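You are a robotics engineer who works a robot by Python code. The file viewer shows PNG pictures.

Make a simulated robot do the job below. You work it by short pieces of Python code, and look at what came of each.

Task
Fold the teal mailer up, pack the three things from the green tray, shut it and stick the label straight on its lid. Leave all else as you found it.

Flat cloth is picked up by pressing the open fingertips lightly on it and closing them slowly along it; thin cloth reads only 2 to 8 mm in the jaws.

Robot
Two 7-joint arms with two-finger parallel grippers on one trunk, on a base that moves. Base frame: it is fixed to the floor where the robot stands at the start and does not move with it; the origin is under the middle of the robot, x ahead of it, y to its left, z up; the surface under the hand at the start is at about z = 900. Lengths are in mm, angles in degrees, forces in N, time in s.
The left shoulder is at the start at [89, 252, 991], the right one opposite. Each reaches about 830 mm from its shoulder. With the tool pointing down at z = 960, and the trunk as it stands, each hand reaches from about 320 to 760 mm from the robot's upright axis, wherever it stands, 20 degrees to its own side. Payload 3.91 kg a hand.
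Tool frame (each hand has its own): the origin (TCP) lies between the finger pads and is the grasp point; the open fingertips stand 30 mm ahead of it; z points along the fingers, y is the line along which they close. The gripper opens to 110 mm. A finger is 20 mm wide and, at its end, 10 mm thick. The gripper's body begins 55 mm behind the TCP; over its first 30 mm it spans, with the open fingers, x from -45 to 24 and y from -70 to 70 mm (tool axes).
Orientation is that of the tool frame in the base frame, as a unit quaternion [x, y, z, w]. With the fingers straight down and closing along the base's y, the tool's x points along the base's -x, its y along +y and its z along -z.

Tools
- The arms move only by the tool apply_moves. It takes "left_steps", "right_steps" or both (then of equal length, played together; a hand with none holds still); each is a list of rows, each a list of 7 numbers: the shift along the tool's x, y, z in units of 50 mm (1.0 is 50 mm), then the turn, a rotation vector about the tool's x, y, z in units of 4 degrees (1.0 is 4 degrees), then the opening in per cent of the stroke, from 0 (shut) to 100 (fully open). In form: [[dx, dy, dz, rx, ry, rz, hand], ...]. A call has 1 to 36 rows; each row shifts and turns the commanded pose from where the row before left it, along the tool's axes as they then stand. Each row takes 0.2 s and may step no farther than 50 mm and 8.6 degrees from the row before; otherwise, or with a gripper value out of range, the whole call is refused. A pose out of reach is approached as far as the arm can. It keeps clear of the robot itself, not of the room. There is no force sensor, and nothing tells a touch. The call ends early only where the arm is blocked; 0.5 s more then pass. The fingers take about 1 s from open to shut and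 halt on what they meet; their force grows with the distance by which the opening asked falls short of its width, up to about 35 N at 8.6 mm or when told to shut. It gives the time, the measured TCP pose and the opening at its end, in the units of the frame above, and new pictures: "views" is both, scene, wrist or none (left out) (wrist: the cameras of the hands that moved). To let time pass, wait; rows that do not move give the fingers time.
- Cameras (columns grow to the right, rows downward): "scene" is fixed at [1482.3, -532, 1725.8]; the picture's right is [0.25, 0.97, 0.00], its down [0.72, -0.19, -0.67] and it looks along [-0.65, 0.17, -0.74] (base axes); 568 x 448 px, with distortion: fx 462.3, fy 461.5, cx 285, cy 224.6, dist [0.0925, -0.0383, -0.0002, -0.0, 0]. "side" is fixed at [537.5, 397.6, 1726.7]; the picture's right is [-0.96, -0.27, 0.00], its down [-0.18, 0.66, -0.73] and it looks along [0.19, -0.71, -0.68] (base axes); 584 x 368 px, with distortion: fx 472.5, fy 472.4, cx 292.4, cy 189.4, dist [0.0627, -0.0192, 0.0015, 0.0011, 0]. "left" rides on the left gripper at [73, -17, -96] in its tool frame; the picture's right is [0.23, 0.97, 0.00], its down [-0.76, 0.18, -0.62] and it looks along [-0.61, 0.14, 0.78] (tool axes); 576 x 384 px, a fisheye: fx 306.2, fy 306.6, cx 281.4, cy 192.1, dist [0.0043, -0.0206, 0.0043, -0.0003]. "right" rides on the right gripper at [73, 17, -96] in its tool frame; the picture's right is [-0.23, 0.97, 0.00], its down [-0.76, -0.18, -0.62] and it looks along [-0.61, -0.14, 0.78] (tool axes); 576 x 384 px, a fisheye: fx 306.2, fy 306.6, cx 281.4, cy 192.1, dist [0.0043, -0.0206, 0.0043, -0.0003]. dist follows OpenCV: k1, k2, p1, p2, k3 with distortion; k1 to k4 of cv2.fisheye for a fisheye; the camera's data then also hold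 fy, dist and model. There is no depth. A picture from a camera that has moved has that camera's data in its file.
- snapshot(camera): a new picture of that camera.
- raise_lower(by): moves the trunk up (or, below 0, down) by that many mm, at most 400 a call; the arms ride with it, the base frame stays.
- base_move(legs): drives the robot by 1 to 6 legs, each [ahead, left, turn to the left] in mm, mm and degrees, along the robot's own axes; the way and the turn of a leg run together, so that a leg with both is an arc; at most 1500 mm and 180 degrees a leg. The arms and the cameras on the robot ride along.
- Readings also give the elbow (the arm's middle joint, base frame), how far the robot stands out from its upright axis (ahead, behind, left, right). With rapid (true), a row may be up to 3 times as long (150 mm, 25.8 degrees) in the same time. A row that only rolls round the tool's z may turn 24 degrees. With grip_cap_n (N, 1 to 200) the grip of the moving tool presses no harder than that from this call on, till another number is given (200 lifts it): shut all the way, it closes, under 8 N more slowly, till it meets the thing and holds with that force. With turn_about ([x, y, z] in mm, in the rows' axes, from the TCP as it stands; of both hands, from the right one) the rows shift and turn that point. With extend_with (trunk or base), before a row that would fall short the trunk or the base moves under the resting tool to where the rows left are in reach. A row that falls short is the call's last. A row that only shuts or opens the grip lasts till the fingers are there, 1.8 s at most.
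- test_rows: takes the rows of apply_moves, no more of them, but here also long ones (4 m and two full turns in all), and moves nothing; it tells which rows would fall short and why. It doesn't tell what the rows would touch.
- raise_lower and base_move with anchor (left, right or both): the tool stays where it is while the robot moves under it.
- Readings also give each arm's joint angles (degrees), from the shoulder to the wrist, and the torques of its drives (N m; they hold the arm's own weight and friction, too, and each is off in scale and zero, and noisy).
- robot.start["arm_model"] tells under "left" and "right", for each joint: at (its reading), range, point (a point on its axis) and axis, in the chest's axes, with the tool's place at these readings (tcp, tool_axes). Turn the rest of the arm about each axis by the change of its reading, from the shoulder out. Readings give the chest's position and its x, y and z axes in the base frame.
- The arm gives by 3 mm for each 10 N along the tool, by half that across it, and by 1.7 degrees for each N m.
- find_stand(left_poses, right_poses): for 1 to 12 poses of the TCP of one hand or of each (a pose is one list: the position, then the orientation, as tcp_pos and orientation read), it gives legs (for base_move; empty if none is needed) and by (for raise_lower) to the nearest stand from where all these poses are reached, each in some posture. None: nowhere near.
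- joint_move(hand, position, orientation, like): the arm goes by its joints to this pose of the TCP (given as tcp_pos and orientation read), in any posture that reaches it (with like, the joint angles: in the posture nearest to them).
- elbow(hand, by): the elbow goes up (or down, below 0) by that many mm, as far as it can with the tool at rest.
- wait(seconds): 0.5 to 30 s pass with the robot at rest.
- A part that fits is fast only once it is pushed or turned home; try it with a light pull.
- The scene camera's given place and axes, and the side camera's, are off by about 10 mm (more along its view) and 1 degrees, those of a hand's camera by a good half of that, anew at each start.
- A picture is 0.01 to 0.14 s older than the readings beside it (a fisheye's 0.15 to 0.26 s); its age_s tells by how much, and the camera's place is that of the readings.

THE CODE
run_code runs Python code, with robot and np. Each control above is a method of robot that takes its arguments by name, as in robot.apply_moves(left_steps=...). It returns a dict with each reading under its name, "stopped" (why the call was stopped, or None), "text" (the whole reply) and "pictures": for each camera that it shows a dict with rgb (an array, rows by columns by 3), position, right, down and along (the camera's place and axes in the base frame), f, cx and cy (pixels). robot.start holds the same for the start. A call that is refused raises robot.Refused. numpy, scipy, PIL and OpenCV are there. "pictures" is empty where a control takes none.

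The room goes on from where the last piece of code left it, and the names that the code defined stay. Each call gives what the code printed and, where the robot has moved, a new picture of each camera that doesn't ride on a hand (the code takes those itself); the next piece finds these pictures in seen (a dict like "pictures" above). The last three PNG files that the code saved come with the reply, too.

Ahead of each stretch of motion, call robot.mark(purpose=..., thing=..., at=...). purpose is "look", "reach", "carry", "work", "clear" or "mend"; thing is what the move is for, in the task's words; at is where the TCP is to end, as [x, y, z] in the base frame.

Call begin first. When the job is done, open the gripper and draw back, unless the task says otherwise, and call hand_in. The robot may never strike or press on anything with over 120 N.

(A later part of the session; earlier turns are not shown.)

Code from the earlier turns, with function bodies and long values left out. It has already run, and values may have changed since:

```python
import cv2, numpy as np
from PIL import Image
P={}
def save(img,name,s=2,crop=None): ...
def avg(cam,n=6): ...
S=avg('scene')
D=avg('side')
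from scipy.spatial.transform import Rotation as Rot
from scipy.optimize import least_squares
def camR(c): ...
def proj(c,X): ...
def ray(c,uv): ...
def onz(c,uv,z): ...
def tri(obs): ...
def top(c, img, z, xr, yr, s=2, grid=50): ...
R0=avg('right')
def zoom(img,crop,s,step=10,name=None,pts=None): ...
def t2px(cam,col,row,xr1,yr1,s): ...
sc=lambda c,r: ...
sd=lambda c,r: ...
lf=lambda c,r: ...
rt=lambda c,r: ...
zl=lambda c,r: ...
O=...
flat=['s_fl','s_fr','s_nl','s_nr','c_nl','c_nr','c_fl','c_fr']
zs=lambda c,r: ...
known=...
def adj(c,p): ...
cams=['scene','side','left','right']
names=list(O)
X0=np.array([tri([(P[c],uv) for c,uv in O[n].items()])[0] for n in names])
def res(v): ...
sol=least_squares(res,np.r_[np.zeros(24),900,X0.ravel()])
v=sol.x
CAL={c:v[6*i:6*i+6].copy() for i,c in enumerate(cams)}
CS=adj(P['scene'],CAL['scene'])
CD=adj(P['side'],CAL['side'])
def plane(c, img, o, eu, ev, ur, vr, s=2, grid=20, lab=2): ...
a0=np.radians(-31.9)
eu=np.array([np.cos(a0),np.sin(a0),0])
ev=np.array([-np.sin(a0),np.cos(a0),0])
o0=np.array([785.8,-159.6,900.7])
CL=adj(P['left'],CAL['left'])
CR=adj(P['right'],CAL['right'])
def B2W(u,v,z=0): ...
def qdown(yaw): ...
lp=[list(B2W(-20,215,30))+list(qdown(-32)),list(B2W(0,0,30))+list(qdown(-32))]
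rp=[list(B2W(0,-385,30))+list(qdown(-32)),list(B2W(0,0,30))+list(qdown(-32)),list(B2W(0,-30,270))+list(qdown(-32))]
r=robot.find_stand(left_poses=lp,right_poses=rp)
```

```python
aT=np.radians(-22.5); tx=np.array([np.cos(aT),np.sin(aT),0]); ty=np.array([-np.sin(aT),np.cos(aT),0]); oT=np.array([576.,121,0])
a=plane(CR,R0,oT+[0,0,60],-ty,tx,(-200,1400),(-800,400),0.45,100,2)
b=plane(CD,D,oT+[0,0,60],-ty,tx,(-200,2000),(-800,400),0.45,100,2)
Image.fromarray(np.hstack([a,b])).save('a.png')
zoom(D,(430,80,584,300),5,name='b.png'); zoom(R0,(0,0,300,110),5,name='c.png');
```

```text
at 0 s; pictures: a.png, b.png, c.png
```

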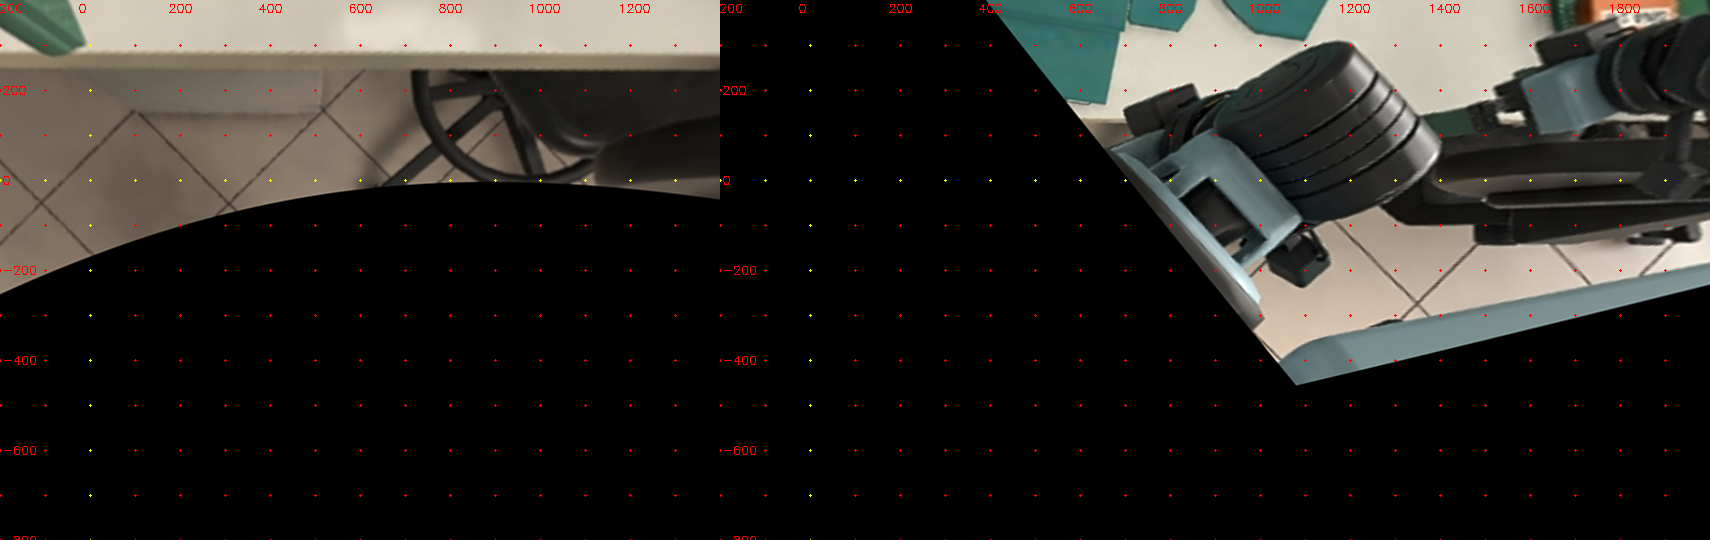

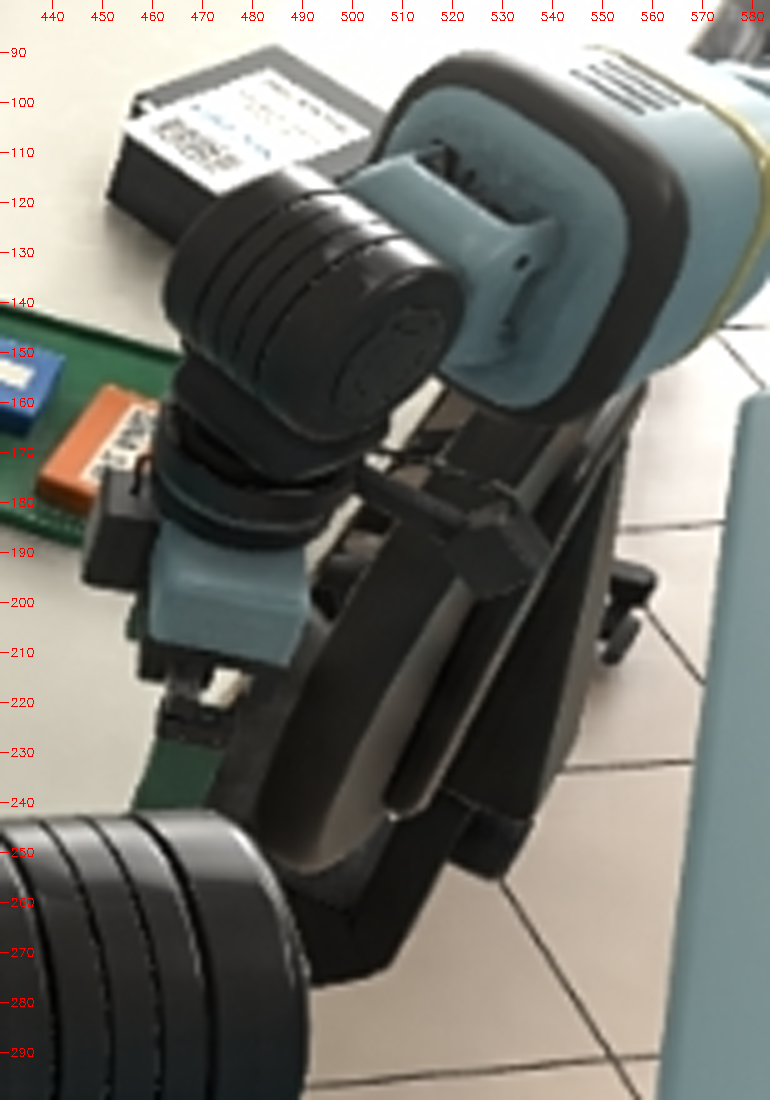

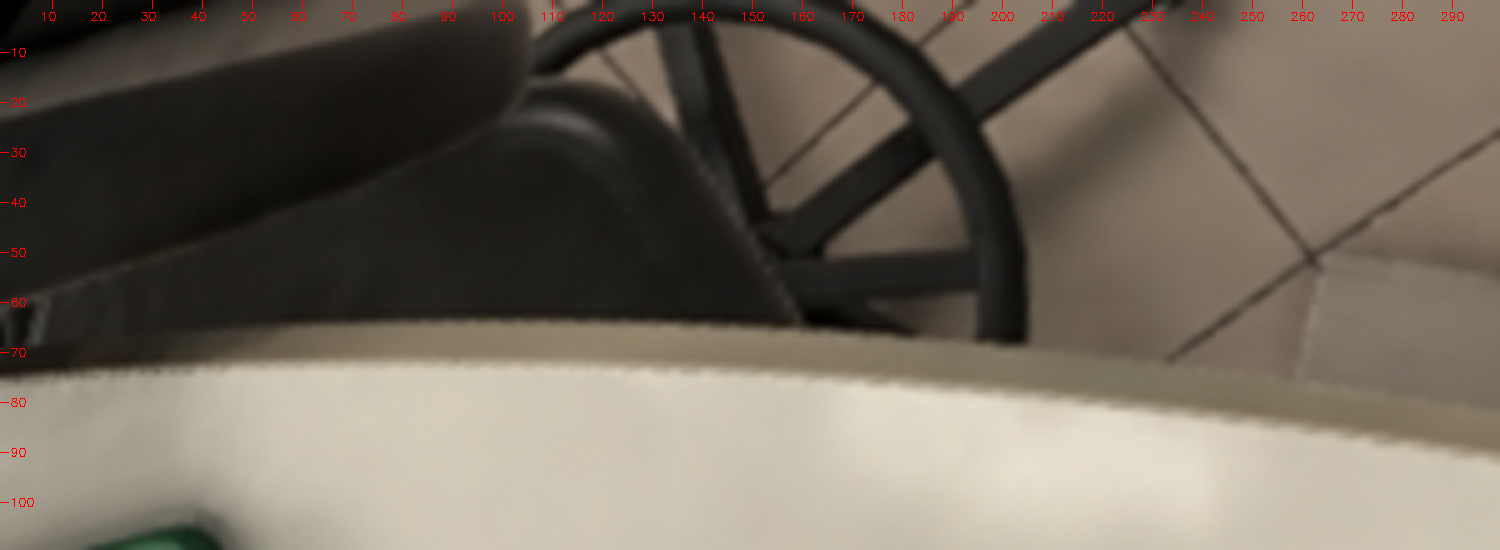

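```python
AM=robot.start['arm_model']
def fk(side,q,chest):
    m=AM[side]; Rm=np.eye(3); t=np.zeros(3); pts=[]; axs=[]
    for i in range(7):
        a=np.array(m['axis'][i]); a/=np.linalg.norm(a); p=np.array(m['point'][i])
        pts.append(Rm@p+t); axs.append(Rm@a)
        Ri=Rot.from_rotvec(a*np.radians(q[i]-m['at'][i])).as_matrix()
        t=Rm@(p-Ri@p)+t; Rm=Rm@Ri
    cp,cR=chest
    return cR@(Rm@np.array(m['tcp'])+t)+cp, cR@Rm@np.array(m['tool_axes']).T, np.array(pts)@cR.T+cp, np.array(axs)@cR.T
def chest_of(r): return np.array(r['chest position']),np.array(r['chest axes']).T
def ik(side,p,Rt,chest,q0,wc=0.0):
    rg=np.array(AM[side]['range']); q0=np.clip(np.array(q0,float),rg[:,0]+.01,rg[:,1]-.01); mid=rg.mean(1); hw=(rg[:,1]-rg[:,0])/2
    def f(q):
        x,Rm,_,_=fk(side,q,chest)
        return np.r_[x-p,np.degrees(Rot.from_matrix(Rt.T@Rm).as_rotvec())*3,(q-q0)*0.003,wc*((q-mid)/hw)**5]
    s=least_squares(f,q0,bounds=(rg[:,0],rg[:,1]),max_nfev=60)
    return s.x,np.linalg.norm(s.fun[:6]),np.min(np.minimum(s.x-rg[:,0],rg[:,1]-s.x))
ST=robot.start
print(fk('left',ST['left_joint angles'],chest_of(ST))[:2])
def Rdown(yaw): return (Rot.from_euler('z',yaw,degrees=True)*Rot.from_quat([0,1,0,0])).as_matrix()
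def rotax(ax,deg): return Rot.from_rotvec(np.array(ax,float)/np.linalg.norm(ax)*np.radians(deg)).as_matrix()
def T2W(a,b,z=898.6): return oT+a*tx+b*ty+np.array([0,0,z])
stand=T2W(-340,-245,0); print(stand)
def chest_guess(dz,pitch,cx):
    Rz=rotax([0,0,1],-22.5); return stand+Rz@np.array([cx,0,1003+dz]), Rz@rotax([0,1,0],pitch)
RA=Rdown(-31.9); RB=Rdown(-22.5)
tests=[('left','fw edge',B2W(-40,135,30),RA),('left','fw over',B2W(-40,40,90),rotax(eu,-30)@RA),('left','hold',B2W(-20,-10,30),rotax(eu,-15)@RA),
('right','hold',B2W(-40,-40,30),rotax(eu,15)@RA),('right','tuck',B2W(0,-350,30),RA),('right','lid up',B2W(0,-77,305),RA),('right','lid over',B2W(0,0,290),RA),
('left','pinch A',B2W(-40,77,85),RA),('left','pinch B',T2W(110,-200,985),Rdown(68)),
('left','side end',T2W(190,20,930),RB),('left','ear',T2W(270,-40,945),rotax(tx,-45)@RB),('left','squeeze',T2W(190,-130,950),RB),('right','hold',T2W(190,-290,930),rotax(tx,15)@RB),
('right','side end',T2W(190,-490,930),RB),('right','ear',T2W(270,-420,945),rotax(tx,45)@RB),('right','squeeze',T2W(190,-330,950),RB),('right','tray',T2W(290,-790,935),RB)]
for ch in [(0,36.2,72),(100,36.2,72),(100,25,40)]:
    print(ch)
    for s,n,p,Rt in tests:
        q,e,mg=ik(s,p,Rt,chest_guess(*ch),ST[s+'_joint angles'],0.3); print('  ',s,n,round(e,1),round(mg),np.round(q))
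```

```text
(array([ 470.3684981 ,   71.01579022, 1139.1283586 ]), array([[-0.99996963, -0.00126056, -0.00104207],
       [-0.00120385,  0.99999858,  0.001147  ],
       [ 0.00104065,  0.00116535, -0.9999697 ]]))
[168.12351802  24.76188154   0.        ]
(0, 36.2, 72)
   left fw edge 0.0 18 [ 143.   30.  -96.   72.  -76.   97. -147.]
   left fw over 0.0 23 [ 136.   28.  -78.   69.  -63.   92. -142.]
   left hold 0.0 25 [ 138.   17.  -87.   65.  -71.   90. -139.]
   right hold 97.8 0 [-43. 147.  90. 100. 101. -57.  78.]
   right tuck 0.0 6 [-19. 141.  59.  85. 117. -85.  46.]
   right lid up 164.1 0 [-16. 147.  90.  84. 118. -73.  67.]
   right lid over 204.5 0 [-19. 147.  90.  90. 116. -60.  72.]
   left pinch A 0.0 15 [ 149.   21.  -96.   67.  -72.  100. -143.]
   left pinch B 0.0 18 [152.  21. -89. 101. -64.  95.  -8.]
   left side end 0.0 17 [ 145.   49.  -94.   99.  -76.   98. -129.]
   left ear 0.0 27 [ 122.   45.  -68.   78.  -60.   83. -145.]
   left squeeze 0.0 19 [ 147.   28.  -93.   93.  -72.   96. -115.]
   right hold 30.5 0 [-39. 147.  90. 101. 109. -74.  69.]
   right side end 0.0 8 [-14. 139.  57.  99. 118. -82.  47.]
   right ear 0.0 10 [-36. 137.  76.  79. 142. -68.  27.]
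   right squeeze 38.1 0 [-35. 147.  90. 101. 107. -88.  69.]
   right tray 0.0 6 [-26. 141.  41.  33. 127. -92. -14.]
(100, 36.2, 72)
   left fw edge 0.0 27 [ 134.   32.  -97.   77.  -83.   88. -145.]
   left fw over 0.0 28 [ 126.   31.  -78.   76.  -69.   83. -144.]
   left hold 0.0 33 [ 128.   19.  -89.   70.  -77.   82. -139.]
   right hold 94.7 0 [-55. 147.  90. 101.  90. -54.  79.]
   right tuck 0.0 7 [-26. 140.  53.  89. 112. -73.  49.]
   right lid up 138.8 0 [-24. 147.  90.  89. 112. -72.  69.]
   right lid over 183.1 0 [-28. 147.  90.  94. 109. -60.  74.]
   left pinch A 0.0 23 [ 139.   25.  -96.   76.  -78.   92. -139.]
   left pinch B 0.0 27 [143.  22. -94. 108. -74.  87.  -4.]
   left side end 0.0 26 [ 135.   51.  -97.  104.  -85.   89. -127.]
   left ear 0.0 21 [ 111.   46.  -67.   80.  -64.   76. -151.]
   left squeeze 0.0 27 [ 137.   29.  -96.   98.  -81.   88. -112.]
   right hold 26.0 0 [-52. 147.  90. 104.  96. -70.  70.]
   right side end 0.0 8 [-22. 139.  51. 104. 111. -70.  51.]
   right ear 0.0 11 [-43. 136.  71.  81. 142. -58.  19.]
   right squeeze 31.6 0 [-48. 147.  90. 104.  95. -84.  71.]
   right tray 0.0 8 [-30. 139.  29.  43. 136. -77. -13.]
(100, 25, 40)
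   left fw edge 0.0 22 [ 123.   27. -100.   67.  -81.   87. -150.]
   left fw over 0.0 22 [ 117.   26.  -82.   66.  -66.   83. -150.]
   left hold 0.0 26 [ 118.   14.  -91.   58.  -75.   82. -146.]
   right hold 105.6 0 [-66. 147.  89.  98.  90. -52.  75.]
   right tuck 0.0 4 [-43. 143.  58.  81. 111. -76.  45.]
   right lid up 149.8 0 [-37. 147.  90.  87. 110. -70.  67.]
   right lid over 193.7 0 [-41. 147.  90.  93. 107. -58.  72.]
   left pinch A 0.0 24 [ 128.   20. -100.   65.  -77.   91. -146.]
   left pinch B 0.0 32 [ 136.   20. -101.  102.  -71.   83.  -11.]
   left side end 0.0 29 [ 126.   47. -101.   96.  -83.   86. -132.]
   left ear 0.0 14 [ 109.   42.  -81.   70.  -55.   73. -158.]
   left squeeze 0.0 29 [ 128.   26. -100.   91.  -79.   86. -117.]
   right hold 35.4 0 [-64. 147.  90.  99.  96. -68.  66.]
   right side end 0.0 7 [-39. 140.  57.  96. 109. -73.  48.]
   right ear 0.0 5 [-55. 142.  70.  71. 146. -61.  14.]
   right squeeze 40.6 0 [-60. 147.  90. 100.  94. -82.  67.]
   right tray 0.3 0 [-60. 147.  75.  13. 103. -91. -21.]
at 0 s; pictures: none, as the robot has not moved
```

```python
rng=np.random.default_rng(0)
def ik_all(side,p,Rt,chest,n=25):
    rg=np.array(AM[side]['range']); out=[]
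    for i in range(n):
        q,e,mg=ik(side,p,Rt,chest,rng.uniform(rg[:,0],rg[:,1]),0.3)
        if e<1 and not any(np.abs(q-o[0]).max()<25 for o in out): out.append((q,mg))
    return sorted(out,key=lambda o:-o[1])
ch=chest_guess(100,30,55)
for q,mg in ik_all('right',B2W(-40,-40,30),rotax(eu,15)@RA,ch): print(np.round(q),round(mg),np.round(fk('right',q,ch)[2][3]))
print()
for q,mg in ik_all('left',B2W(-40,135,30),RA,ch): print(np.round(q),round(mg),np.round(fk('left',q,ch)[2][3]))
print()
for q,mg in ik_all('right',np.array(ST['right_tcp_pos']),Rdown(0),chest_of(ST)): print(np.round(q),round(mg),np.round(fk('right',q,chest_of(ST))[2][3]))
```

```text
[ 114.    6.  -76.   67.  -95.   86. -111.] 29 [ 443. -371. 1066.]
[106.   3. -61.  67.  71. -95.  67.] 20 [ 444. -354. 1026.]
[ 145.   -1. -131.   67.  142.  -55.   55.] 16 [ 436. -328. 1215.]

[ 134.   28. -109.   72.  105.  -82.   31.] 33 [ 660.  236. 1156.]
[ 132.   28. -107.   72.  -76.   83. -148.] 24 [ 661.  237. 1150.]
[117.  29. -80.  72.  85. -97.  33.] 18 [ 665.  239. 1083.]

[ 26. 126.  37. 116. 132. -93.  42.] 21 [ 148. -511. 1194.]
[  18.  121.   49.  116.  -51.   99. -133.] 16 [ 166. -525. 1166.]
[  35.  136.   22.  116.  -41.   85. -146.] 11 [ 121. -475. 1237.]
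[   7.  117.   62.  116.  126. -104.   51.] 11 [ 186. -535. 1139.]
[ 160.   65.  -84.  116.  -59.  115. -121.] 0 [ 226. -541. 1087.]
[ 160.   65.  -84.  116.  121. -115.   59.] 0 [ 226. -541. 1087.]
at 0 s; pictures: none, as the robot has not moved
```

```python
QR=[120,15,-90,70,90,-85,65]
for ch in [(0,36.2,72),(100,28,58),(180,20,40)]:
    print(ch)
    for s,n,p,Rt in tests:
        q,e,mg=ik(s,p,Rt,chest_guess(*ch),ST['left_joint angles'] if s=='left' else QR,0.3); print('  ',s,n,round(e,1),round(mg),np.round(q))
```

```text
(0, 36.2, 72)
   left fw edge 0.0 18 [ 143.   30.  -96.   72.  -76.   97. -147.]
   left fw over 0.0 23 [ 136.   28.  -78.   69.  -63.   92. -142.]
   left hold 0.0 25 [ 138.   17.  -87.   65.  -71.   90. -139.]
   right hold 0.0 27 [135.   7. -82.  67. 100. -88.  71.]
   right tuck 0.0 16 [144.  43. -94.  85. 102. -99.  51.]
   right lid up 53.5 0 [ 162.  -15.  -62.   11.   78. -115.   39.]
   right lid over 73.6 0 [ 158.  -23.  -23.   11.   40. -110.   43.]
   left pinch A 0.0 15 [ 149.   21.  -96.   67.  -72.  100. -143.]
   left pinch B 0.0 18 [152.  21. -89. 101. -64.  95.  -8.]
   left side end 0.0 17 [ 145.   49.  -94.   99.  -76.   98. -129.]
   left ear 0.0 27 [ 122.   45.  -68.   78.  -60.   83. -145.]
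   left squeeze 0.0 19 [ 147.   28.  -93.   93.  -72.   96. -115.]
   right hold 0.0 26 [134.  25. -80.  93. 103. -89.  70.]
   right side end 0.0 16 [144.  46. -92.  99. 104. -99.  54.]
   right ear 0.0 32 [119.  41. -63.  79. 116. -83.  40.]
   right squeeze 0.0 15 [ 142.   23.  -86.   90.  105. -100.   69.]
   right tray 0.0 13 [ 142.   44.  -98.   33.   93. -102.  -11.]
(100, 28, 58)
   left fw edge 0.0 25 [ 126.   30.  -99.   73.  -82.   87. -147.]
   left fw over 0.0 26 [ 119.   29.  -80.   72.  -67.   83. -146.]
   left hold 0.0 31 [ 121.   17.  -91.   65.  -76.   81. -141.]
   right hold 0.0 31 [118.   8. -87.  68.  95. -79.  69.]
   right tuck 0.0 26 [125.  44. -96.  86.  95. -89.  51.]
   right lid up 22.7 1 [ 144.  -17.  -56.   11.   69. -114.   39.]
   right lid over 46.1 2 [ 146.  -21.  -87.   11.  102. -103.   44.]
   left pinch A 0.0 24 [ 132.   23.  -99.   72.  -77.   91. -142.]
   left pinch B 0.0 31 [138.  21. -99. 106. -72.  84.  -8.]
   left side end 0.0 28 [ 129.   49. -100.  101.  -83.   87. -129.]
   left ear 0.0 16 [ 111.   45.  -81.   76.  -56.   71. -156.]
   left squeeze 0.0 29 [ 131.   28.  -99.   95.  -79.   86. -114.]
   right hold 0.0 36 [118.  25. -87.  94.  96. -79.  68.]
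   right side end 0.0 26 [126.  47. -96. 101.  95. -89.  54.]
   right ear 0.0 40 [103.  41. -68.  77. 115. -75.  31.]
   right squeeze 0.0 27 [128.  24. -95.  92.  99. -88.  68.]
   right tray 0.0 23 [123.  45. -94.  36.  93. -92.  -9.]
(180, 20, 40)
   left fw edge 0.0 22 [ 110.   26. -101.   66.  -85.   80. -150.]
   left fw over 0.0 20 [ 104.   27.  -82.   67.  -71.   78. -152.]
   left hold 0.0 25 [ 105.   13.  -93.   57.  -79.   76. -147.]
   right hold 0.0 28 [103.   5. -90.  61.  91. -73.  64.]
   right tuck 0.0 33 [109.  41. -97.  80.  90. -82.  49.]
   right lid up 9.7 6 [ 129.  -17.  -67.   11.   76. -109.   38.]
   right lid over 35.1 1 [130. -22. -87.  11.  98. -98.  44.]
   left pinch A 0.0 28 [ 116.   21. -101.   68.  -82.   84. -144.]
   left pinch B 0.0 37 [ 122.   20. -104.  104.  -81.   78.   -8.]
   left side end 0.0 37 [ 113.   46. -104.   96.  -89.   78. -131.]
   left ear 0.0 11 [  87.   39.  -66.   67.  -67.   74. -161.]
   left squeeze 0.0 36 [ 115.   26. -103.   91.  -86.   79. -116.]
   right hold 0.0 43 [103.  24. -91.  88.  91. -72.  64.]
   right side end 0.0 34 [109.  44. -99.  96.  89. -81.  51.]
   right ear 0.0 46 [ 91.  38. -74.  69. 116. -69.  21.]
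   right squeeze 0.0 33 [111.  22. -98.  88.  92. -82.  66.]
   right tray 0.8 9 [104.  32. -84.  11.  87. -86. -22.]
at 0 s; pictures: none, as the robot has not moved
```

```python
robot.mark(purpose='reach',thing='teal mailer',at=[630,-90,1240])
r=robot.raise_lower(by=100); print(r['text'])
r=robot.base_move(legs=[[161,58,-22.5]]); print(r['text']); LAST=r
```

```text
clock: 1.8
left_tcp_pos: [472.3, 70.3, 1238.3]
left_orientation: [-0.001, 1.0, 0.0, -0.001]
left_opening: 110.0
left_joint angles: [157.3, 14.6, -82.7, 70.8, -59.2, 115.3, -114.3]
left_joint torques: [17.63, 1.43, 5.67, -3.3, 0.01, 0.1, 0.05]
left_elbow: [335.9, 305.5, 1283.5]
right_tcp_pos: [388.1, -320.9, 1138.7]
right_orientation: [-0.001, 1.0, 0.0, -0.003]
right_opening: 110.1
right_joint angles: [22.4, 131.3, 31.7, 112.8, 135.0, -89.8, 37.6]
right_joint torques: [8.57, 8.23, 5.98, -4.81, 0.12, -0.1, -0.02]
right_elbow: [131.7, -493.3, 1311.1]
trunk travel left (down, up): [-350.0, 164.0]
robot x, y, heading: [0.2, -1.6, -0.0]
stands out: [521.0, 306.0, 378.0, 573.0]
chest position: [57.1, 0.6, 1095.6]
chest axes: [[0.859, 0.0001, -0.512], [0.0, 1.0, 0.0001], [0.512, -0.0001, 0.859]]
clock: 3.7
left_tcp_pos: [632.1, -87.7, 1239.3]
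left_orientation: [0.193, 0.981, 0.002, 0.0]
left_opening: 110.0
left_joint angles: [157.3, 14.5, -82.7, 70.8, -59.3, 115.3, -114.3]
left_joint torques: [17.33, 2.36, 5.51, -3.04, -0.01, 0.04, 0.06]
left_elbow: [596.8, 183.3, 1285.5]
right_tcp_pos: [406.7, -417.8, 1139.1]
right_orientation: [0.193, 0.981, 0.001, -0.002]
right_opening: 110.1
right_joint angles: [22.5, 131.3, 31.7, 112.9, 135.0, -89.7, 37.7]
right_joint torques: [7.94, 8.28, 5.74, -4.64, 0.07, -0.05, -0.01]
right_elbow: [106.3, -480.0, 1311.3]
trunk travel left (down, up): [-349.0, 165.0]
robot x, y, heading: [166.8, 23.3, -22.2]
stands out: [521.0, 306.0, 379.0, 573.0]
chest position: [221.5, 4.0, 1096.3]
chest axes: [[0.7948, -0.3256, -0.5121], [0.379, 0.9254, -0.0001], [0.4739, -0.194, 0.8589]]
at 4 s; pictures: scene, side
```

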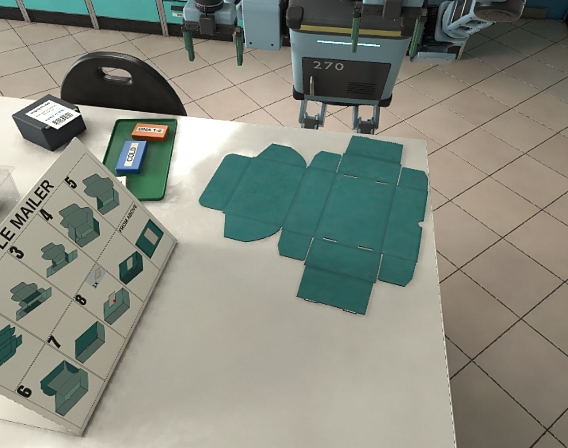

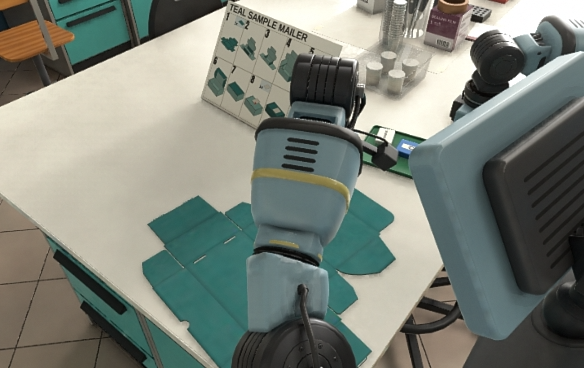

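```python
from scipy.spatial.transform import Slerp
def meas(r,s): return np.array(r[s+'_tcp_pos'],float),Rot.from_quat(r[s+'_orientation']).as_matrix()
CMD={s:meas(LAST,s) for s in ['left','right']}; GR={'left':110.,'right':110.}
def seg(a,b,vmax=40,wmax=7.5,n=None):
    # a,b=(p,R,open_mm) -> list of poses after a up to b
    rv=Rot.from_matrix(a[1].T@b[1]).as_rotvec()
    if n is None: n=max(1,int(np.ceil(max(np.linalg.norm(b[0]-a[0])/vmax,np.degrees(np.linalg.norm(rv))/wmax)-1e-6)))
    return [(a[0]+(b[0]-a[0])*t,a[1]@Rot.from_rotvec(rv*t).as_matrix(),a[2]+(b[2]-a[2])*t) for t in np.arange(1,n+1)/n]
def cur(s): return (CMD[s][0].copy(),CMD[s][1].copy(),GR[s])
def path(s,wps,vmax=40,wmax=7.5,start=None):
    a=start if start is not None else cur(s); out=[]
    for w in wps:
        b=(np.array(w[0],float),a[1] if w[1] is None else w[1],a[2] if w[2] is None else w[2])
        out+=seg(a,b,w[3] if len(w)>3 else vmax,wmax); a=b
    return out
def torows(s,poses):
    p,R=CMD[s]; rows=[]
    for q,Q,g in poses:
        rows.append([float(x) for x in np.r_[R.T@(q-p)/50,np.degrees(Rot.from_matrix(R.T@Q).as_rotvec())/4,np.clip(g/1.1,0,100)]]); p,R=q,Q
    return rows
def pad(L,R_,s,n):
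    return L+[L[-1]]*(n-len(L))
LOG=[]
def report(r):
    for s in ['left','right']:
        p,R=meas(r,s); e=p-CMD[s][0]; er=np.degrees(Rot.from_matrix(R@CMD[s][1].T).as_rotvec())
        print(s,'at',np.round(p,1),'err',np.round(e,1),np.round(er,1),'open',r[s+'_opening'],'q',np.round(r[s+'_joint angles']))
    if r['stopped']: print('STOPPED',r['stopped'])
def test(left=None,right=None):
    kw={}; n=max(len(left or []),len(right or []))
    for s,L in (('left',left),('right',right)):
        if L: 
            L=L+[L[-1]]*(n-len(L))
            if n>36: L=[L[i] for i in np.unique(np.round(np.linspace(0,n-1,36)).astype(int))]
            kw[s+'_steps']=torows(s,L)
    r=robot.test_rows(**kw); print(r['text']); return r
def go(left=None,right=None,quiet=False,**k):
    global LAST
    n=max(len(left or []),len(right or [])); A={s:L+[L[-1]]*(n-len(L)) for s,L in (('left',left),('right',right)) if L}
    for i in range(0,n,36):
        kw={s+'_steps':torows(s,L[i:i+36]) for s,L in A.items()}
        r=robot.apply_moves(**kw,**k); LAST=r
        for s,L in A.items():
            e=L[i:i+36][-1]; CMD[s]=(e[0].copy(),e[1].copy()); GR[s]=e[2]
        LOG.append(r)
        if r['stopped']: print(r['text']); break
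    if not quiet: report(r)
    return r
def B2W(u,v,z=0): return o0+u*eu+v*ev+np.array([0,0,z])
Lp=path('left',[(B2W(-40,135,110),RA,60)])
r=test(left=Lp); print({k:v for k,v in r.items() if k not in('text','pictures')})
chest=chest_of(LAST)
pr=B2W(-40,-130,150); q,e,mg=ik('right',pr,RA,chest,QR,0.3); print(q,e,mg)
q0=np.array(LAST['right_joint angles'])
for t in np.linspace(0,1,11):
    x,Rm,pts,_=fk('right',q0+(q-q0)*t,chest); print(np.round(x),np.round(Rm[:,2],2),np.round(pts[3]))
```

```text
every row is in reach
{'stopped': None, 'every row is in reach': ''}
[137.93182794  12.7144507  -90.19892873  68.45116345 104.35854193
 -99.35294674  66.52057775] 0.008383235459950907 15.647053262900883
[ 407. -418. 1140.] [-0.  0. -1.] [ 105. -480. 1312.]
[ 380. -489. 1143.] [ 0.15  0.12 -0.98] [  51. -506. 1260.]
[ 363. -540. 1118.] [ 0.28  0.25 -0.93] [  24. -529. 1194.]
[ 370. -567. 1075.] [ 0.36  0.38 -0.85] [  28. -547. 1127.]
[ 404. -566. 1031.] [ 0.38  0.51 -0.78] [  63. -560. 1069.]
[ 460. -539.  999.] [ 0.33  0.61 -0.72] [ 121. -565. 1030.]
[ 525. -488.  984.] [ 0.23  0.66 -0.71] [ 194. -558. 1017.]
[ 584. -423.  987.] [ 0.11  0.64 -0.76] [ 270. -539. 1031.]
[ 629. -355. 1001.] [ 0.01  0.52 -0.85] [ 338. -506. 1069.]
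[ 661. -294. 1022.] [-0.03  0.3  -0.95] [ 389. -458. 1123.]
[ 683. -249. 1051.] [ 0.  0. -1.] [ 418. -396. 1183.]
at 4 s; pictures: scene, side
```

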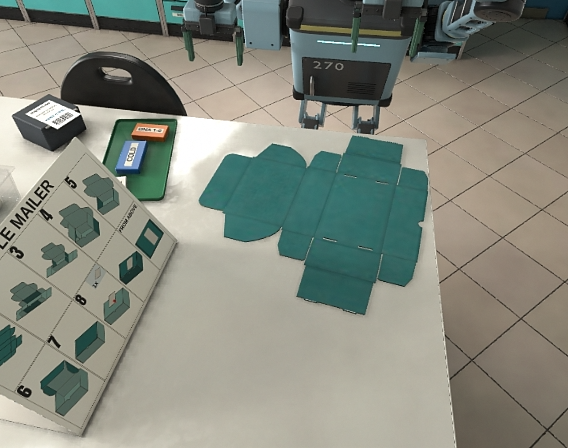

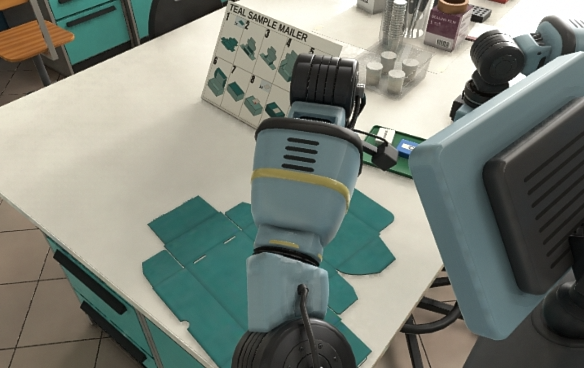

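```python
def snap(cam,n=3):
    ims=[]
    for i in range(n):
        c=robot.snapshot(camera=cam)['pictures'][cam]; ims.append(c['rgb'].astype(float))
    raw={k:v for k,v in c.items() if k!='rgb'}
    o=adj(raw,CAL[cam]); o['rgb']=np.clip(np.mean(ims,0),0,255).astype(np.uint8); o['raw']=raw
    return o
R1=snap('right'); L1=snap('left'); D1=snap('side')
Image.fromarray(np.vstack([cv2.resize(R1['rgb'],None,fx=1.7,fy=1.7,interpolation=cv2.INTER_CUBIC),cv2.resize(L1['rgb'],None,fx=1.7,fy=1.7,interpolation=cv2.INTER_CUBIC)])).save('a.png')
# chair back outline from the scene camera, cast on planes of constant table depth, drawn into the first side picture
out=np.array([[61,98],[63,80],[75,62],[100,52],[130,55],[160,72],[178,97],[186,115]])
d=ray(CS,out); pts=[]
for t0 in [-20,-60,-100]:
    t=(t0-(CS['position']-oT)@tx)/(d@tx); X=CS['position']+d*t[:,None]
    print(t0,np.round(np.c_[(X-oT)@ty,X[:,2]]).tolist()); pts+=list(proj(CD,X))
zoom(D,(430,80,584,300),5,name='b.png',pts=pts);
```

```text
-20 [[-1068.0, 904.0], [-1038.0, 966.0], [-982.0, 1027.0], [-900.0, 1064.0], [-818.0, 1064.0], [-745.0, 1023.0], [-708.0, 949.0], [-694.0, 890.0]]
-60 [[-1097.0, 874.0], [-1067.0, 939.0], [-1008.0, 1002.0], [-923.0, 1041.0], [-839.0, 1041.0], [-763.0, 998.0], [-724.0, 921.0], [-710.0, 860.0]]
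-100 [[-1127.0, 845.0], [-1095.0, 912.0], [-1035.0, 977.0], [-947.0, 1017.0], [-859.0, 1017.0], [-781.0, 973.0], [-741.0, 893.0], [-726.0, 830.0]]
at 4 s; pictures: a.png, b.png
```

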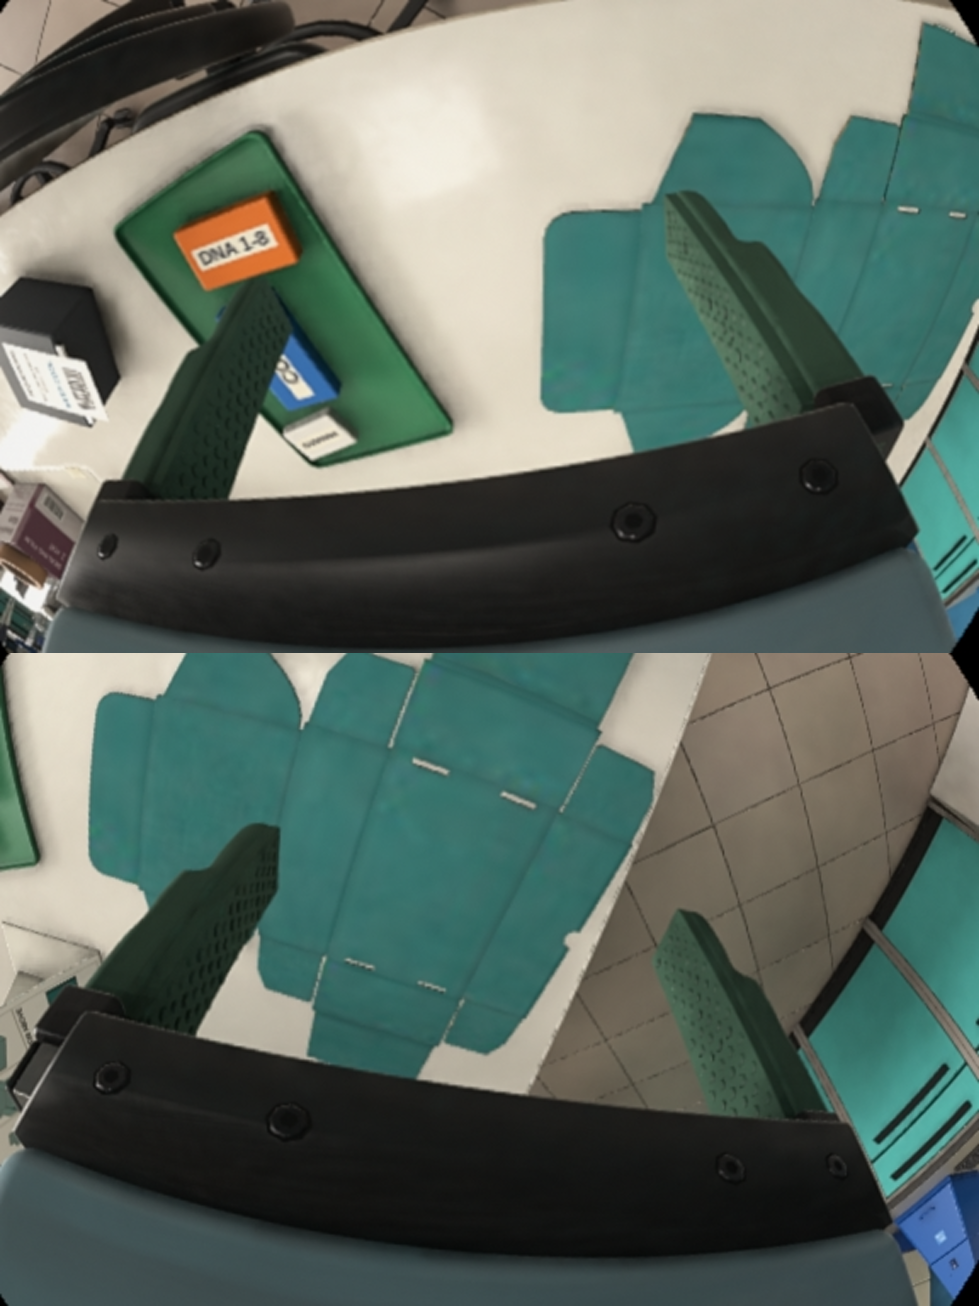

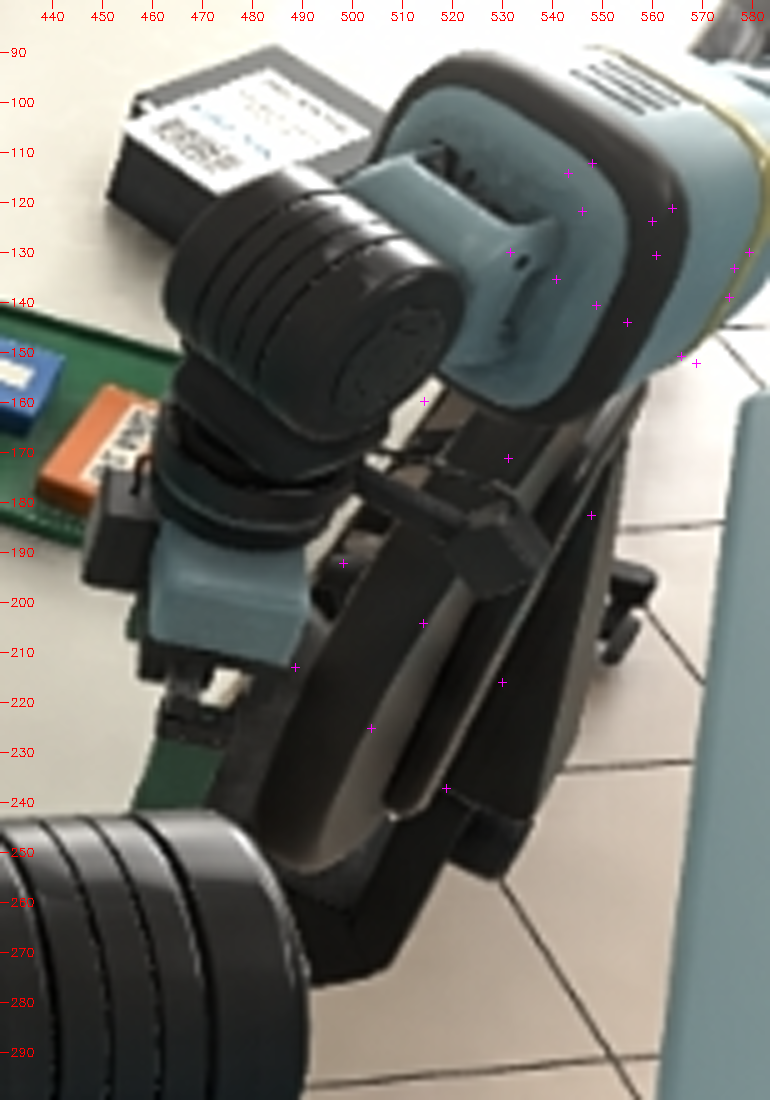

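```python
chair=np.array([T2W(t,y,z) for t in (-30,-70,-115) for y,z in [(-705,860),(-715,920),(-735,965),(-760,1005),(-800,1035),(-840,1050),(-880,1052),(-920,1050),(-1005,1010)]])
def arm_pts(side,q,chest):
    x,Rm,pts,_=fk(side,q,chest); k=[pts[1],pts[3],pts[5],x]
    return np.vstack([np.linspace(k[i],k[i+1],10) for i in range(3)])
def chair_d(side,q,chest): return np.linalg.norm(arm_pts(side,q,chest)[:,None]-chair[None],axis=2).min()
for pr in [[480,-400,1090],[520,-380,1070],[560,-340,1060],[600,-310,1050]]:
  for j1 in [150,160]:
    pr=np.array(pr,float)
    rg=np.array(AM['right']['range'])
    def f(q):
        x,Rm,_,_=fk('right',q,chest); return np.r_[x-pr,np.degrees(Rot.from_matrix(RA.T@Rm).as_rotvec())*3,q[0]-j1]
    s=least_squares(f,np.array([150,50,-100,100,110,-100,50.]),bounds=(rg[:,0],rg[:,1])); q=s.x
    T=np.linspace(0,1,21); X=np.array([fk('right',q0+(q-q0)*t,chest)[0] for t in T])
    print(pr,np.round(q),round(s.cost,1),'chair',round(min(chair_d('right',q0+(q-q0)*t,chest) for t in T)),'minz',round(X[:,2].min()),'dev',round(np.linalg.norm(X-np.linspace(X[0],X[-1],21),axis=1).max()))
```

```text
[ 480. -400. 1090.] [ 150.   55.  -92.  109.  113. -105.   66.] 0.0 chair 63 minz 1050 dev 155
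[ 480. -400. 1090.] [ 160.   54. -105.  109.  117.  -99.   63.] 0.0 chair 70 minz 1049 dev 151
[ 520. -380. 1070.] [150.  48. -98. 104. 112. -99.  66.] 0.0 chair 53 minz 1034 dev 165
[ 520. -380. 1070.] [ 160.   46. -111.  104.  117.  -92.   63.] 0.0 chair 59 minz 1034 dev 158
[ 560. -340. 1060.] [ 150.   39. -101.   99.  113.  -94.   69.] 0.0 chair 38 minz 1025 dev 177
[ 560. -340. 1060.] [ 160.   36. -115.   99.  120.  -86.   65.] 0.0 chair 43 minz 1028 dev 167
[ 600. -310. 1050.] [ 150.   30. -105.   92.  115.  -90.   68.] 0.0 chair 27 minz 1015 dev 190
[ 600. -310. 1050.] [ 160.   27. -119.   92.  125.  -81.   63.] 0.0 chair 27 minz 1019 dev 177
at 4 s; pictures: none, as the robot has not moved
```

```python
best=[]
for pr in [[440,-390,1160],[470,-360,1160],[500,-330,1150],[480,-380,1200],[450,-330,1150],[520,-360,1180]]:
 for tilt in [0,20]:
  for j1 in [160,168]:
    pr=np.array(pr,float); Rt=rotax(ev,-tilt)@RA
    def f(q):
        x,Rm,_,_=fk('right',q,chest); return np.r_[x-pr,np.degrees(Rot.from_matrix(Rt.T@Rm).as_rotvec())*3,q[0]-j1]
    s=least_squares(f,np.array([150,50,-100,100,110,-100,50.]),bounds=(rg[:,0],rg[:,1])); q=s.x
    T=np.linspace(0,1,21); X=np.array([fk('right',q0+(q-q0)*t,chest)[0] for t in T])
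    print(pr,tilt,np.round(q),round(s.cost,1),'chair',round(min(chair_d('right',q0+(q-q0)*t,chest) for t in T)),'minz',round(X[:,2].min()),'dev',round(np.linalg.norm(X-np.linspace(X[0],X[-1],21),axis=1).max()))
```

```text
[ 440. -390. 1160.] 0 [ 160.   55.  -91.  108.  122. -112.   68.] 0.0 chair 76 minz 1092 dev 148
[ 440. -390. 1160.] 0 [ 168.   54. -101.  108.  125. -107.   65.] 0.0 chair 81 minz 1090 dev 146
[ 440. -390. 1160.] 20 [ 160.   60.  -85.  120.  108. -106.   72.] 0.0 chair 85 minz 1095 dev 144
[ 440. -390. 1160.] 20 [ 168.   60.  -95.  120.  110. -102.   71.] 0.0 chair 91 minz 1094 dev 143
[ 470. -360. 1160.] 0 [ 160.   48.  -93.  105.  123. -108.   71.] 0.0 chair 65 minz 1089 dev 157
[ 470. -360. 1160.] 0 [ 168.   48. -103.  105.  126. -103.   67.] 0.0 chair 71 minz 1087 dev 153
[ 470. -360. 1160.] 20 [ 160.   53.  -87.  118.  108. -103.   76.] 0.0 chair 73 minz 1090 dev 153
[ 470. -360. 1160.] 20 [168.  52. -97. 118. 110. -98.  74.] 0.0 chair 78 minz 1091 dev 150
[ 500. -330. 1150.] 0 [ 160.   42.  -96.  102.  123. -104.   72.] 0.0 chair 57 minz 1081 dev 165
[ 500. -330. 1150.] 0 [ 168.   41. -107.  102.  127.  -98.   68.] 0.0 chair 61 minz 1082 dev 160
[ 500. -330. 1150.] 20 [160.  46. -91. 116. 107. -99.  79.] 0.0 chair 64 minz 1082 dev 162
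[ 500. -330. 1150.] 20 [ 168.   45. -100.  116.  110.  -93.   78.] 0.0 chair 68 minz 1084 dev 157
[ 480. -380. 1200.] 0 [ 160.   46.  -89.   95.  122. -115.   66.] 0.0 chair 65 minz 1099 dev 169
[ 480. -380. 1200.] 0 [ 168.   45. -101.   95.  126. -110.   62.] 0.0 chair 68 minz 1097 dev 165
[ 480. -380. 1200.] 20 [ 160.   51.  -84.  109.  107. -108.   70.] 0.0 chair 71 minz 1103 dev 164
[ 480. -380. 1200.] 20 [ 168.   51.  -94.  109.  110. -103.   68.] 0.0 chair 77 minz 1103 dev 161
[ 450. -330. 1150.] 0 [ 160.   49.  -91.  112.  125. -106.   77.] 0.0 chair 66 minz 1092 dev 147
[ 450. -330. 1150.] 0 [ 168.   48. -101.  112.  128. -101.   74.] 0.0 chair 73 minz 1092 dev 145
[ 450. -330. 1150.] 20 [ 160.   52.  -85.  124.  111. -103.   83.] 0.0 chair 72 minz 1092 dev 145
[ 450. -330. 1150.] 20 [168.  52. -94. 124. 113. -98.  81.] 0.0 chair 78 minz 1093 dev 143
[ 520. -360. 1180.] 0 [ 160.   40.  -95.   92.  121. -109.   65.] 0.0 chair 55 minz 1084 dev 179
[ 520. -360. 1180.] 0 [ 168.   39. -107.   92.  126. -103.   61.] 0.0 chair 60 minz 1082 dev 172
[ 520. -360. 1180.] 20 [ 160.   45.  -90.  106.  106. -102.   71.] 0.0 chair 64 minz 1088 dev 174
[ 520. -360. 1180.] 20 [ 168.   45. -100.  106.  110.  -96.   69.] 0.0 chair 67 minz 1088 dev 169
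at 4 s; pictures: none, as the robot has not moved
```

```python
robot.mark(purpose='reach',thing='teal mailer',at=[407,-418,1240])
r=robot.raise_lower(by=100); LAST=r; CMD={s:meas(LAST,s) for s in ['left','right']}; report(r)
chest=chest_of(r); print(chest); q0=np.array(r['right_joint angles'])
for pr in [[460,-400,1190],[500,-380,1160],[540,-360,1140],[580,-330,1120]]:
  for j1 in [150,162]:
    pr=np.array(pr,float); Rt=RA
    def f(q):
        x,Rm,_,_=fk('right',q,chest); return np.r_[x-pr,np.degrees(Rot.from_matrix(Rt.T@Rm).as_rotvec())*3,q[0]-j1]
    s=least_squares(f,np.array([150,50,-100,100,110,-100,50.]),bounds=(rg[:,0],rg[:,1])); q=s.x
    T=np.linspace(0,1,21); X=np.array([fk('right',q0+(q-q0)*t,chest)[0] for t in T])
    print(pr,np.round(q),round(s.cost,1),'chair',round(min(chair_d('right',q0+(q-q0)*t,chest) for t in T)),'minz',round(X[:,2].min()),'dev',round(np.linalg.norm(X-np.linspace(X[0],X[-1],21),axis=1).max()))
```

```text
left at [ 633.1  -89.  1337.3] err [0. 0. 0.] [0. 0. 0.] open 110.0 q [ 146.   13.  -84.   66.  -62.  115. -119.]
right at [ 406.6 -418.  1238.2] err [0. 0. 0.] [0. 0. 0.] open 110.1 q [  8. 134.  31. 109. 135. -87.  35.]
(array([ 196.2,   14. , 1199.5]), array([[ 8.666e-01,  3.793e-01,  3.243e-01],
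       [-3.552e-01,  9.253e-01, -1.330e-01],
       [-3.505e-01,  1.000e-04,  9.366e-01]]))
[ 460. -400. 1190.] [ 150.   54. -107.  108.  116.  -98.   62.] 0.0 chair 170 minz 1142 dev 169
[ 460. -400. 1190.] [ 162.   51. -123.  108.  122.  -90.   57.] 0.0 chair 173 minz 1140 dev 164
[ 500. -380. 1160.] [ 150.   46. -115.  104.  117.  -89.   61.] 0.0 chair 157 minz 1120 dev 176
[ 500. -380. 1160.] [ 162.   41. -132.  104.  125.  -80.   56.] 0.0 chair 157 minz 1120 dev 165
[ 540. -360. 1140.] [ 150.   38. -121.   98.  120.  -82.   60.] 0.0 chair 142 minz 1103 dev 184
[ 540. -360. 1140.] [ 162.   29. -140.   98.  133.  -71.   51.] 0.0 chair 139 minz 1104 dev 167
[ 580. -330. 1120.] [ 150.   27. -128.   92.  125.  -75.   58.] 0.0 chair 126 minz 1088 dev 190
[ 580. -330. 1120.] [ 161.   16. -147.   92.  144.  -63.   46.] 0.8 chair 121 minz 1080 dev 169
at 6 s; pictures: scene, side
```

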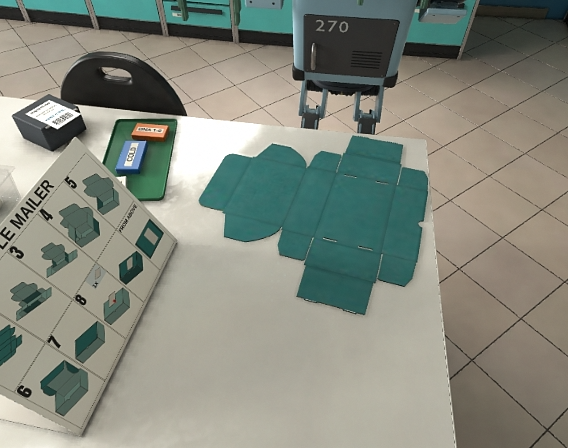

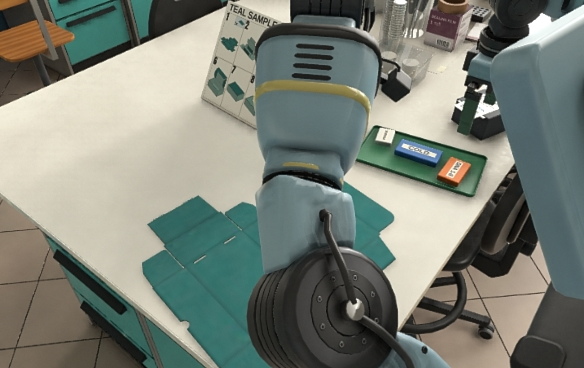

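```python
D2=snap('side',5)
robot.mark(purpose='reach',thing='teal mailer',at=[500,-380,1160])
r=robot.joint_move(hand='right',position=[500,-380,1160],orientation=list(Rot.from_matrix(RA).as_quat()),like=[148,46,-112,104,116,-90,61])
LAST=r; CMD['right']=(np.array([500,-380,1160.]),RA.copy()); report(r); print(r['right_elbow'],r['chest position'])
```

```text
Traceback (most recent call last):
  File "code19", line 4, in <module>
    r=robot.joint_move(hand='right',position=[500,-380,1160],orientation=list(Rot.from_matrix(RA).as_quat()),like=[148,46,-112,104,116,-90,61])
Refused: it found no way there; nothing moved
at 6 s; pictures: scene, side
```

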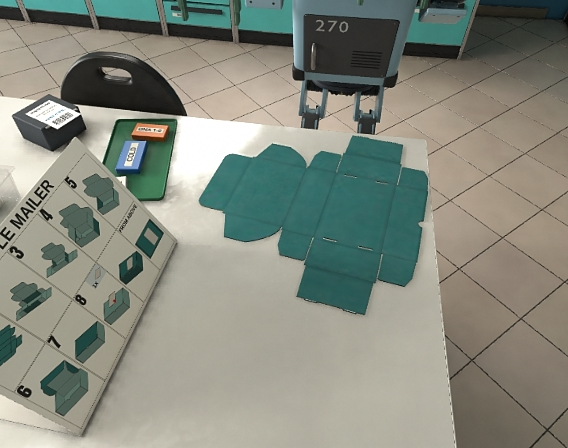

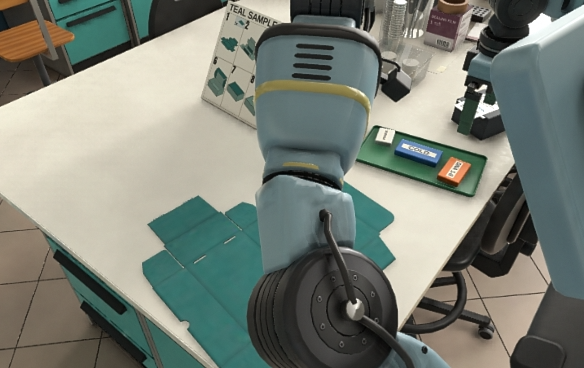

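```python
cands=[]
for pr in [[440,-410,1140],[470,-400,1120],[500,-380,1110],[440,-390,1100],[520,-370,1090]]:
  for j1 in [140,150,160]:
    pr=np.array(pr,float); Rt=RA
    def f(q):
        x,Rm,_,_=fk('right',q,chest); return np.r_[x-pr,np.degrees(Rot.from_matrix(Rt.T@Rm).as_rotvec())*3,q[0]-j1]
    s=least_squares(f,np.array([150,50,-100,100,110,-100,50.]),bounds=(rg[:,0],rg[:,1])); q=s.x
    T=np.linspace(0,1,21); X=np.array([fk('right',q0+(q-q0)*t,chest)[0] for t in T])
    cd=min(chair_d('right',q0+(q-q0)*t,chest) for t in T)
    print(pr,np.round(q),'chair',round(cd),'minz',round(X[:,2].min()),'dev',round(np.linalg.norm(X-np.linspace(X[0],X[-1],21),axis=1).max()))
    if cd>145: cands.append((pr,q))
for pr,q in cands[::-1]:
    try:
        robot.mark(purpose='reach',thing='teal mailer',at=[float(x) for x in pr])
        r=robot.joint_move(hand='right',position=[float(x) for x in pr],orientation=[float(x) for x in Rot.from_matrix(RA).as_quat()],like=[float(x) for x in q])
        LAST=r; CMD['right']=(pr.copy(),RA.copy()); report(r); print(r['right_elbow'],r['chest position'],r['clock']); break
    except robot.Refused as e: print(pr,e)
```

```text
[ 440. -410. 1140.] [ 140.   61. -101.  115.  109.  -98.   64.] chair 161 minz 1117 dev 163
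[ 440. -410. 1140.] [ 150.   59. -113.  115.  112.  -92.   62.] chair 162 minz 1115 dev 162
[ 440. -410. 1140.] [ 160.   56. -126.  115.  116.  -86.   59.] chair 165 minz 1113 dev 158
[ 470. -400. 1120.] [ 140.   56. -106.  112.  108.  -92.   64.] chair 156 minz 1099 dev 170
[ 470. -400. 1120.] [ 150.   53. -119.  112.  112.  -86.   61.] chair 160 minz 1098 dev 166
[ 470. -400. 1120.] [ 160.   49. -133.  112.  118.  -78.   58.] chair 163 minz 1097 dev 158
[ 500. -380. 1110.] [ 140.   49. -109.  108.  109.  -88.   65.] chair 149 minz 1090 dev 178
[ 500. -380. 1110.] [ 150.   46. -123.  108.  115.  -80.   62.] chair 153 minz 1090 dev 171
[ 500. -380. 1110.] [ 160.   40. -137.  108.  123.  -71.   57.] chair 151 minz 1088 dev 160
[ 440. -390. 1100.] [ 140.   60. -107.  120.  107.  -90.   67.] chair 153 minz 1090 dev 161
[ 440. -390. 1100.] [ 150.   58. -120.  120.  110.  -85.   65.] chair 156 minz 1089 dev 159
[ 440. -390. 1100.] [ 160.   53. -132.  120.  114.  -78.   63.] chair 162 minz 1088 dev 153
[ 520. -370. 1090.] [ 140.   45. -114.  105.  109.  -83.   65.] chair 141 minz 1074 dev 182
[ 520. -370. 1090.] [ 150.   41. -128.  105.  116.  -75.   61.] chair 143 minz 1073 dev 172
[ 520. -370. 1090.] [ 160.   32. -143.  105.  127.  -64.   54.] chair 140 minz 1067 dev 158
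left at [ 633.3  -87.6 1339.8] err [0.2 1.4 2.5] [-0.  -0.1 -0. ] open 110.0 q [ 147.   13.  -85.   65.  -61.  115. -119.]
right at [ 440.6 -390.  1100.8] err [0.6 0.  0.8] [-0.  -0.1  0.1] open 110.1 q [ 156.   55. -128.  119.  112.  -81.   63.]
[166.6, -527.6, 1329.7] [195.8, 14.8, 1199.1] 11.7
at 12 s; pictures: scene, side
```

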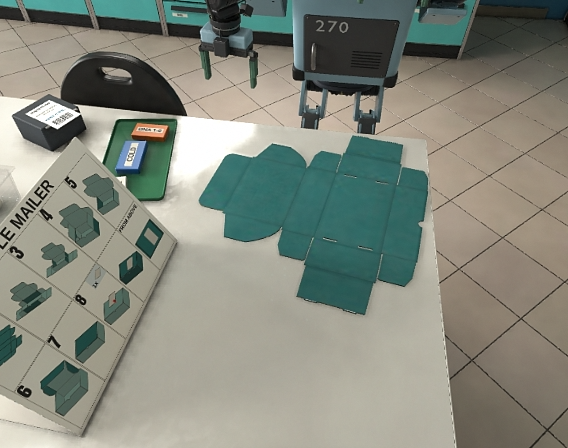

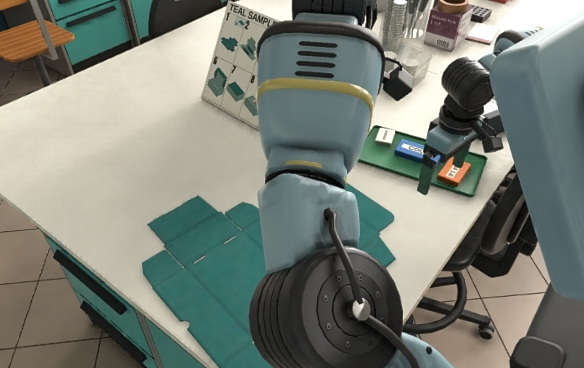

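```python
R2=snap('right'); S2=snap('scene'); M2=LAST
def tcp_from_tip(tip,R,yoff=0.,xoff=0.): return np.array(tip,float)-R@np.array([xoff,yoff,30.])
RH=rotax(eu,18)@RA; RL=rotax(eu,-3)@RA
CMD['left']=meas(LAST,'left')
pl=tcp_from_tip(B2W(-35,160,45),RL,30); prr=tcp_from_tip(B2W(-35,-35,45),RH)
Lp=path('left',[(pl+[-10,0,90],RL,60),(pl,RL,60)]); Rp=path('right',[(prr+[-15,-20,50],RH,0),(prr,RH,0)])
t=test(Lp,Rp)
if 'every row' in t['text']:
    robot.mark(purpose='reach',thing='teal mailer, front wall',at=[float(x) for x in pl])
    go(Lp,Rp); M3=LAST
    L3=snap('left'); R3=snap('right')
    Image.fromarray(cv2.resize(L3['rgb'],None,fx=2,fy=2,interpolation=cv2.INTER_CUBIC)).save('a.png')
    Image.fromarray(cv2.resize(R3['rgb'],None,fx=2,fy=2,interpolation=cv2.INTER_CUBIC)).save('b.png')
```

```text
every row is in reach
left at [823.1 -30.7 976.3] err [-2.5 -1.3 -0.9] [-0.1 -0.1  0.1] open 59.9 q [ 114.   24. -102.   61.  -79.   81. -154.]
right at [ 732.6 -178.8  974. ] err [-0.1 -0.1 -0.2] [-0.1  0.1  0.1] open 0.1 q [ 117.    5. -109.   59.  114.  -62.   58.]
at 14 s; pictures: scene, side, a.png, b.png
```

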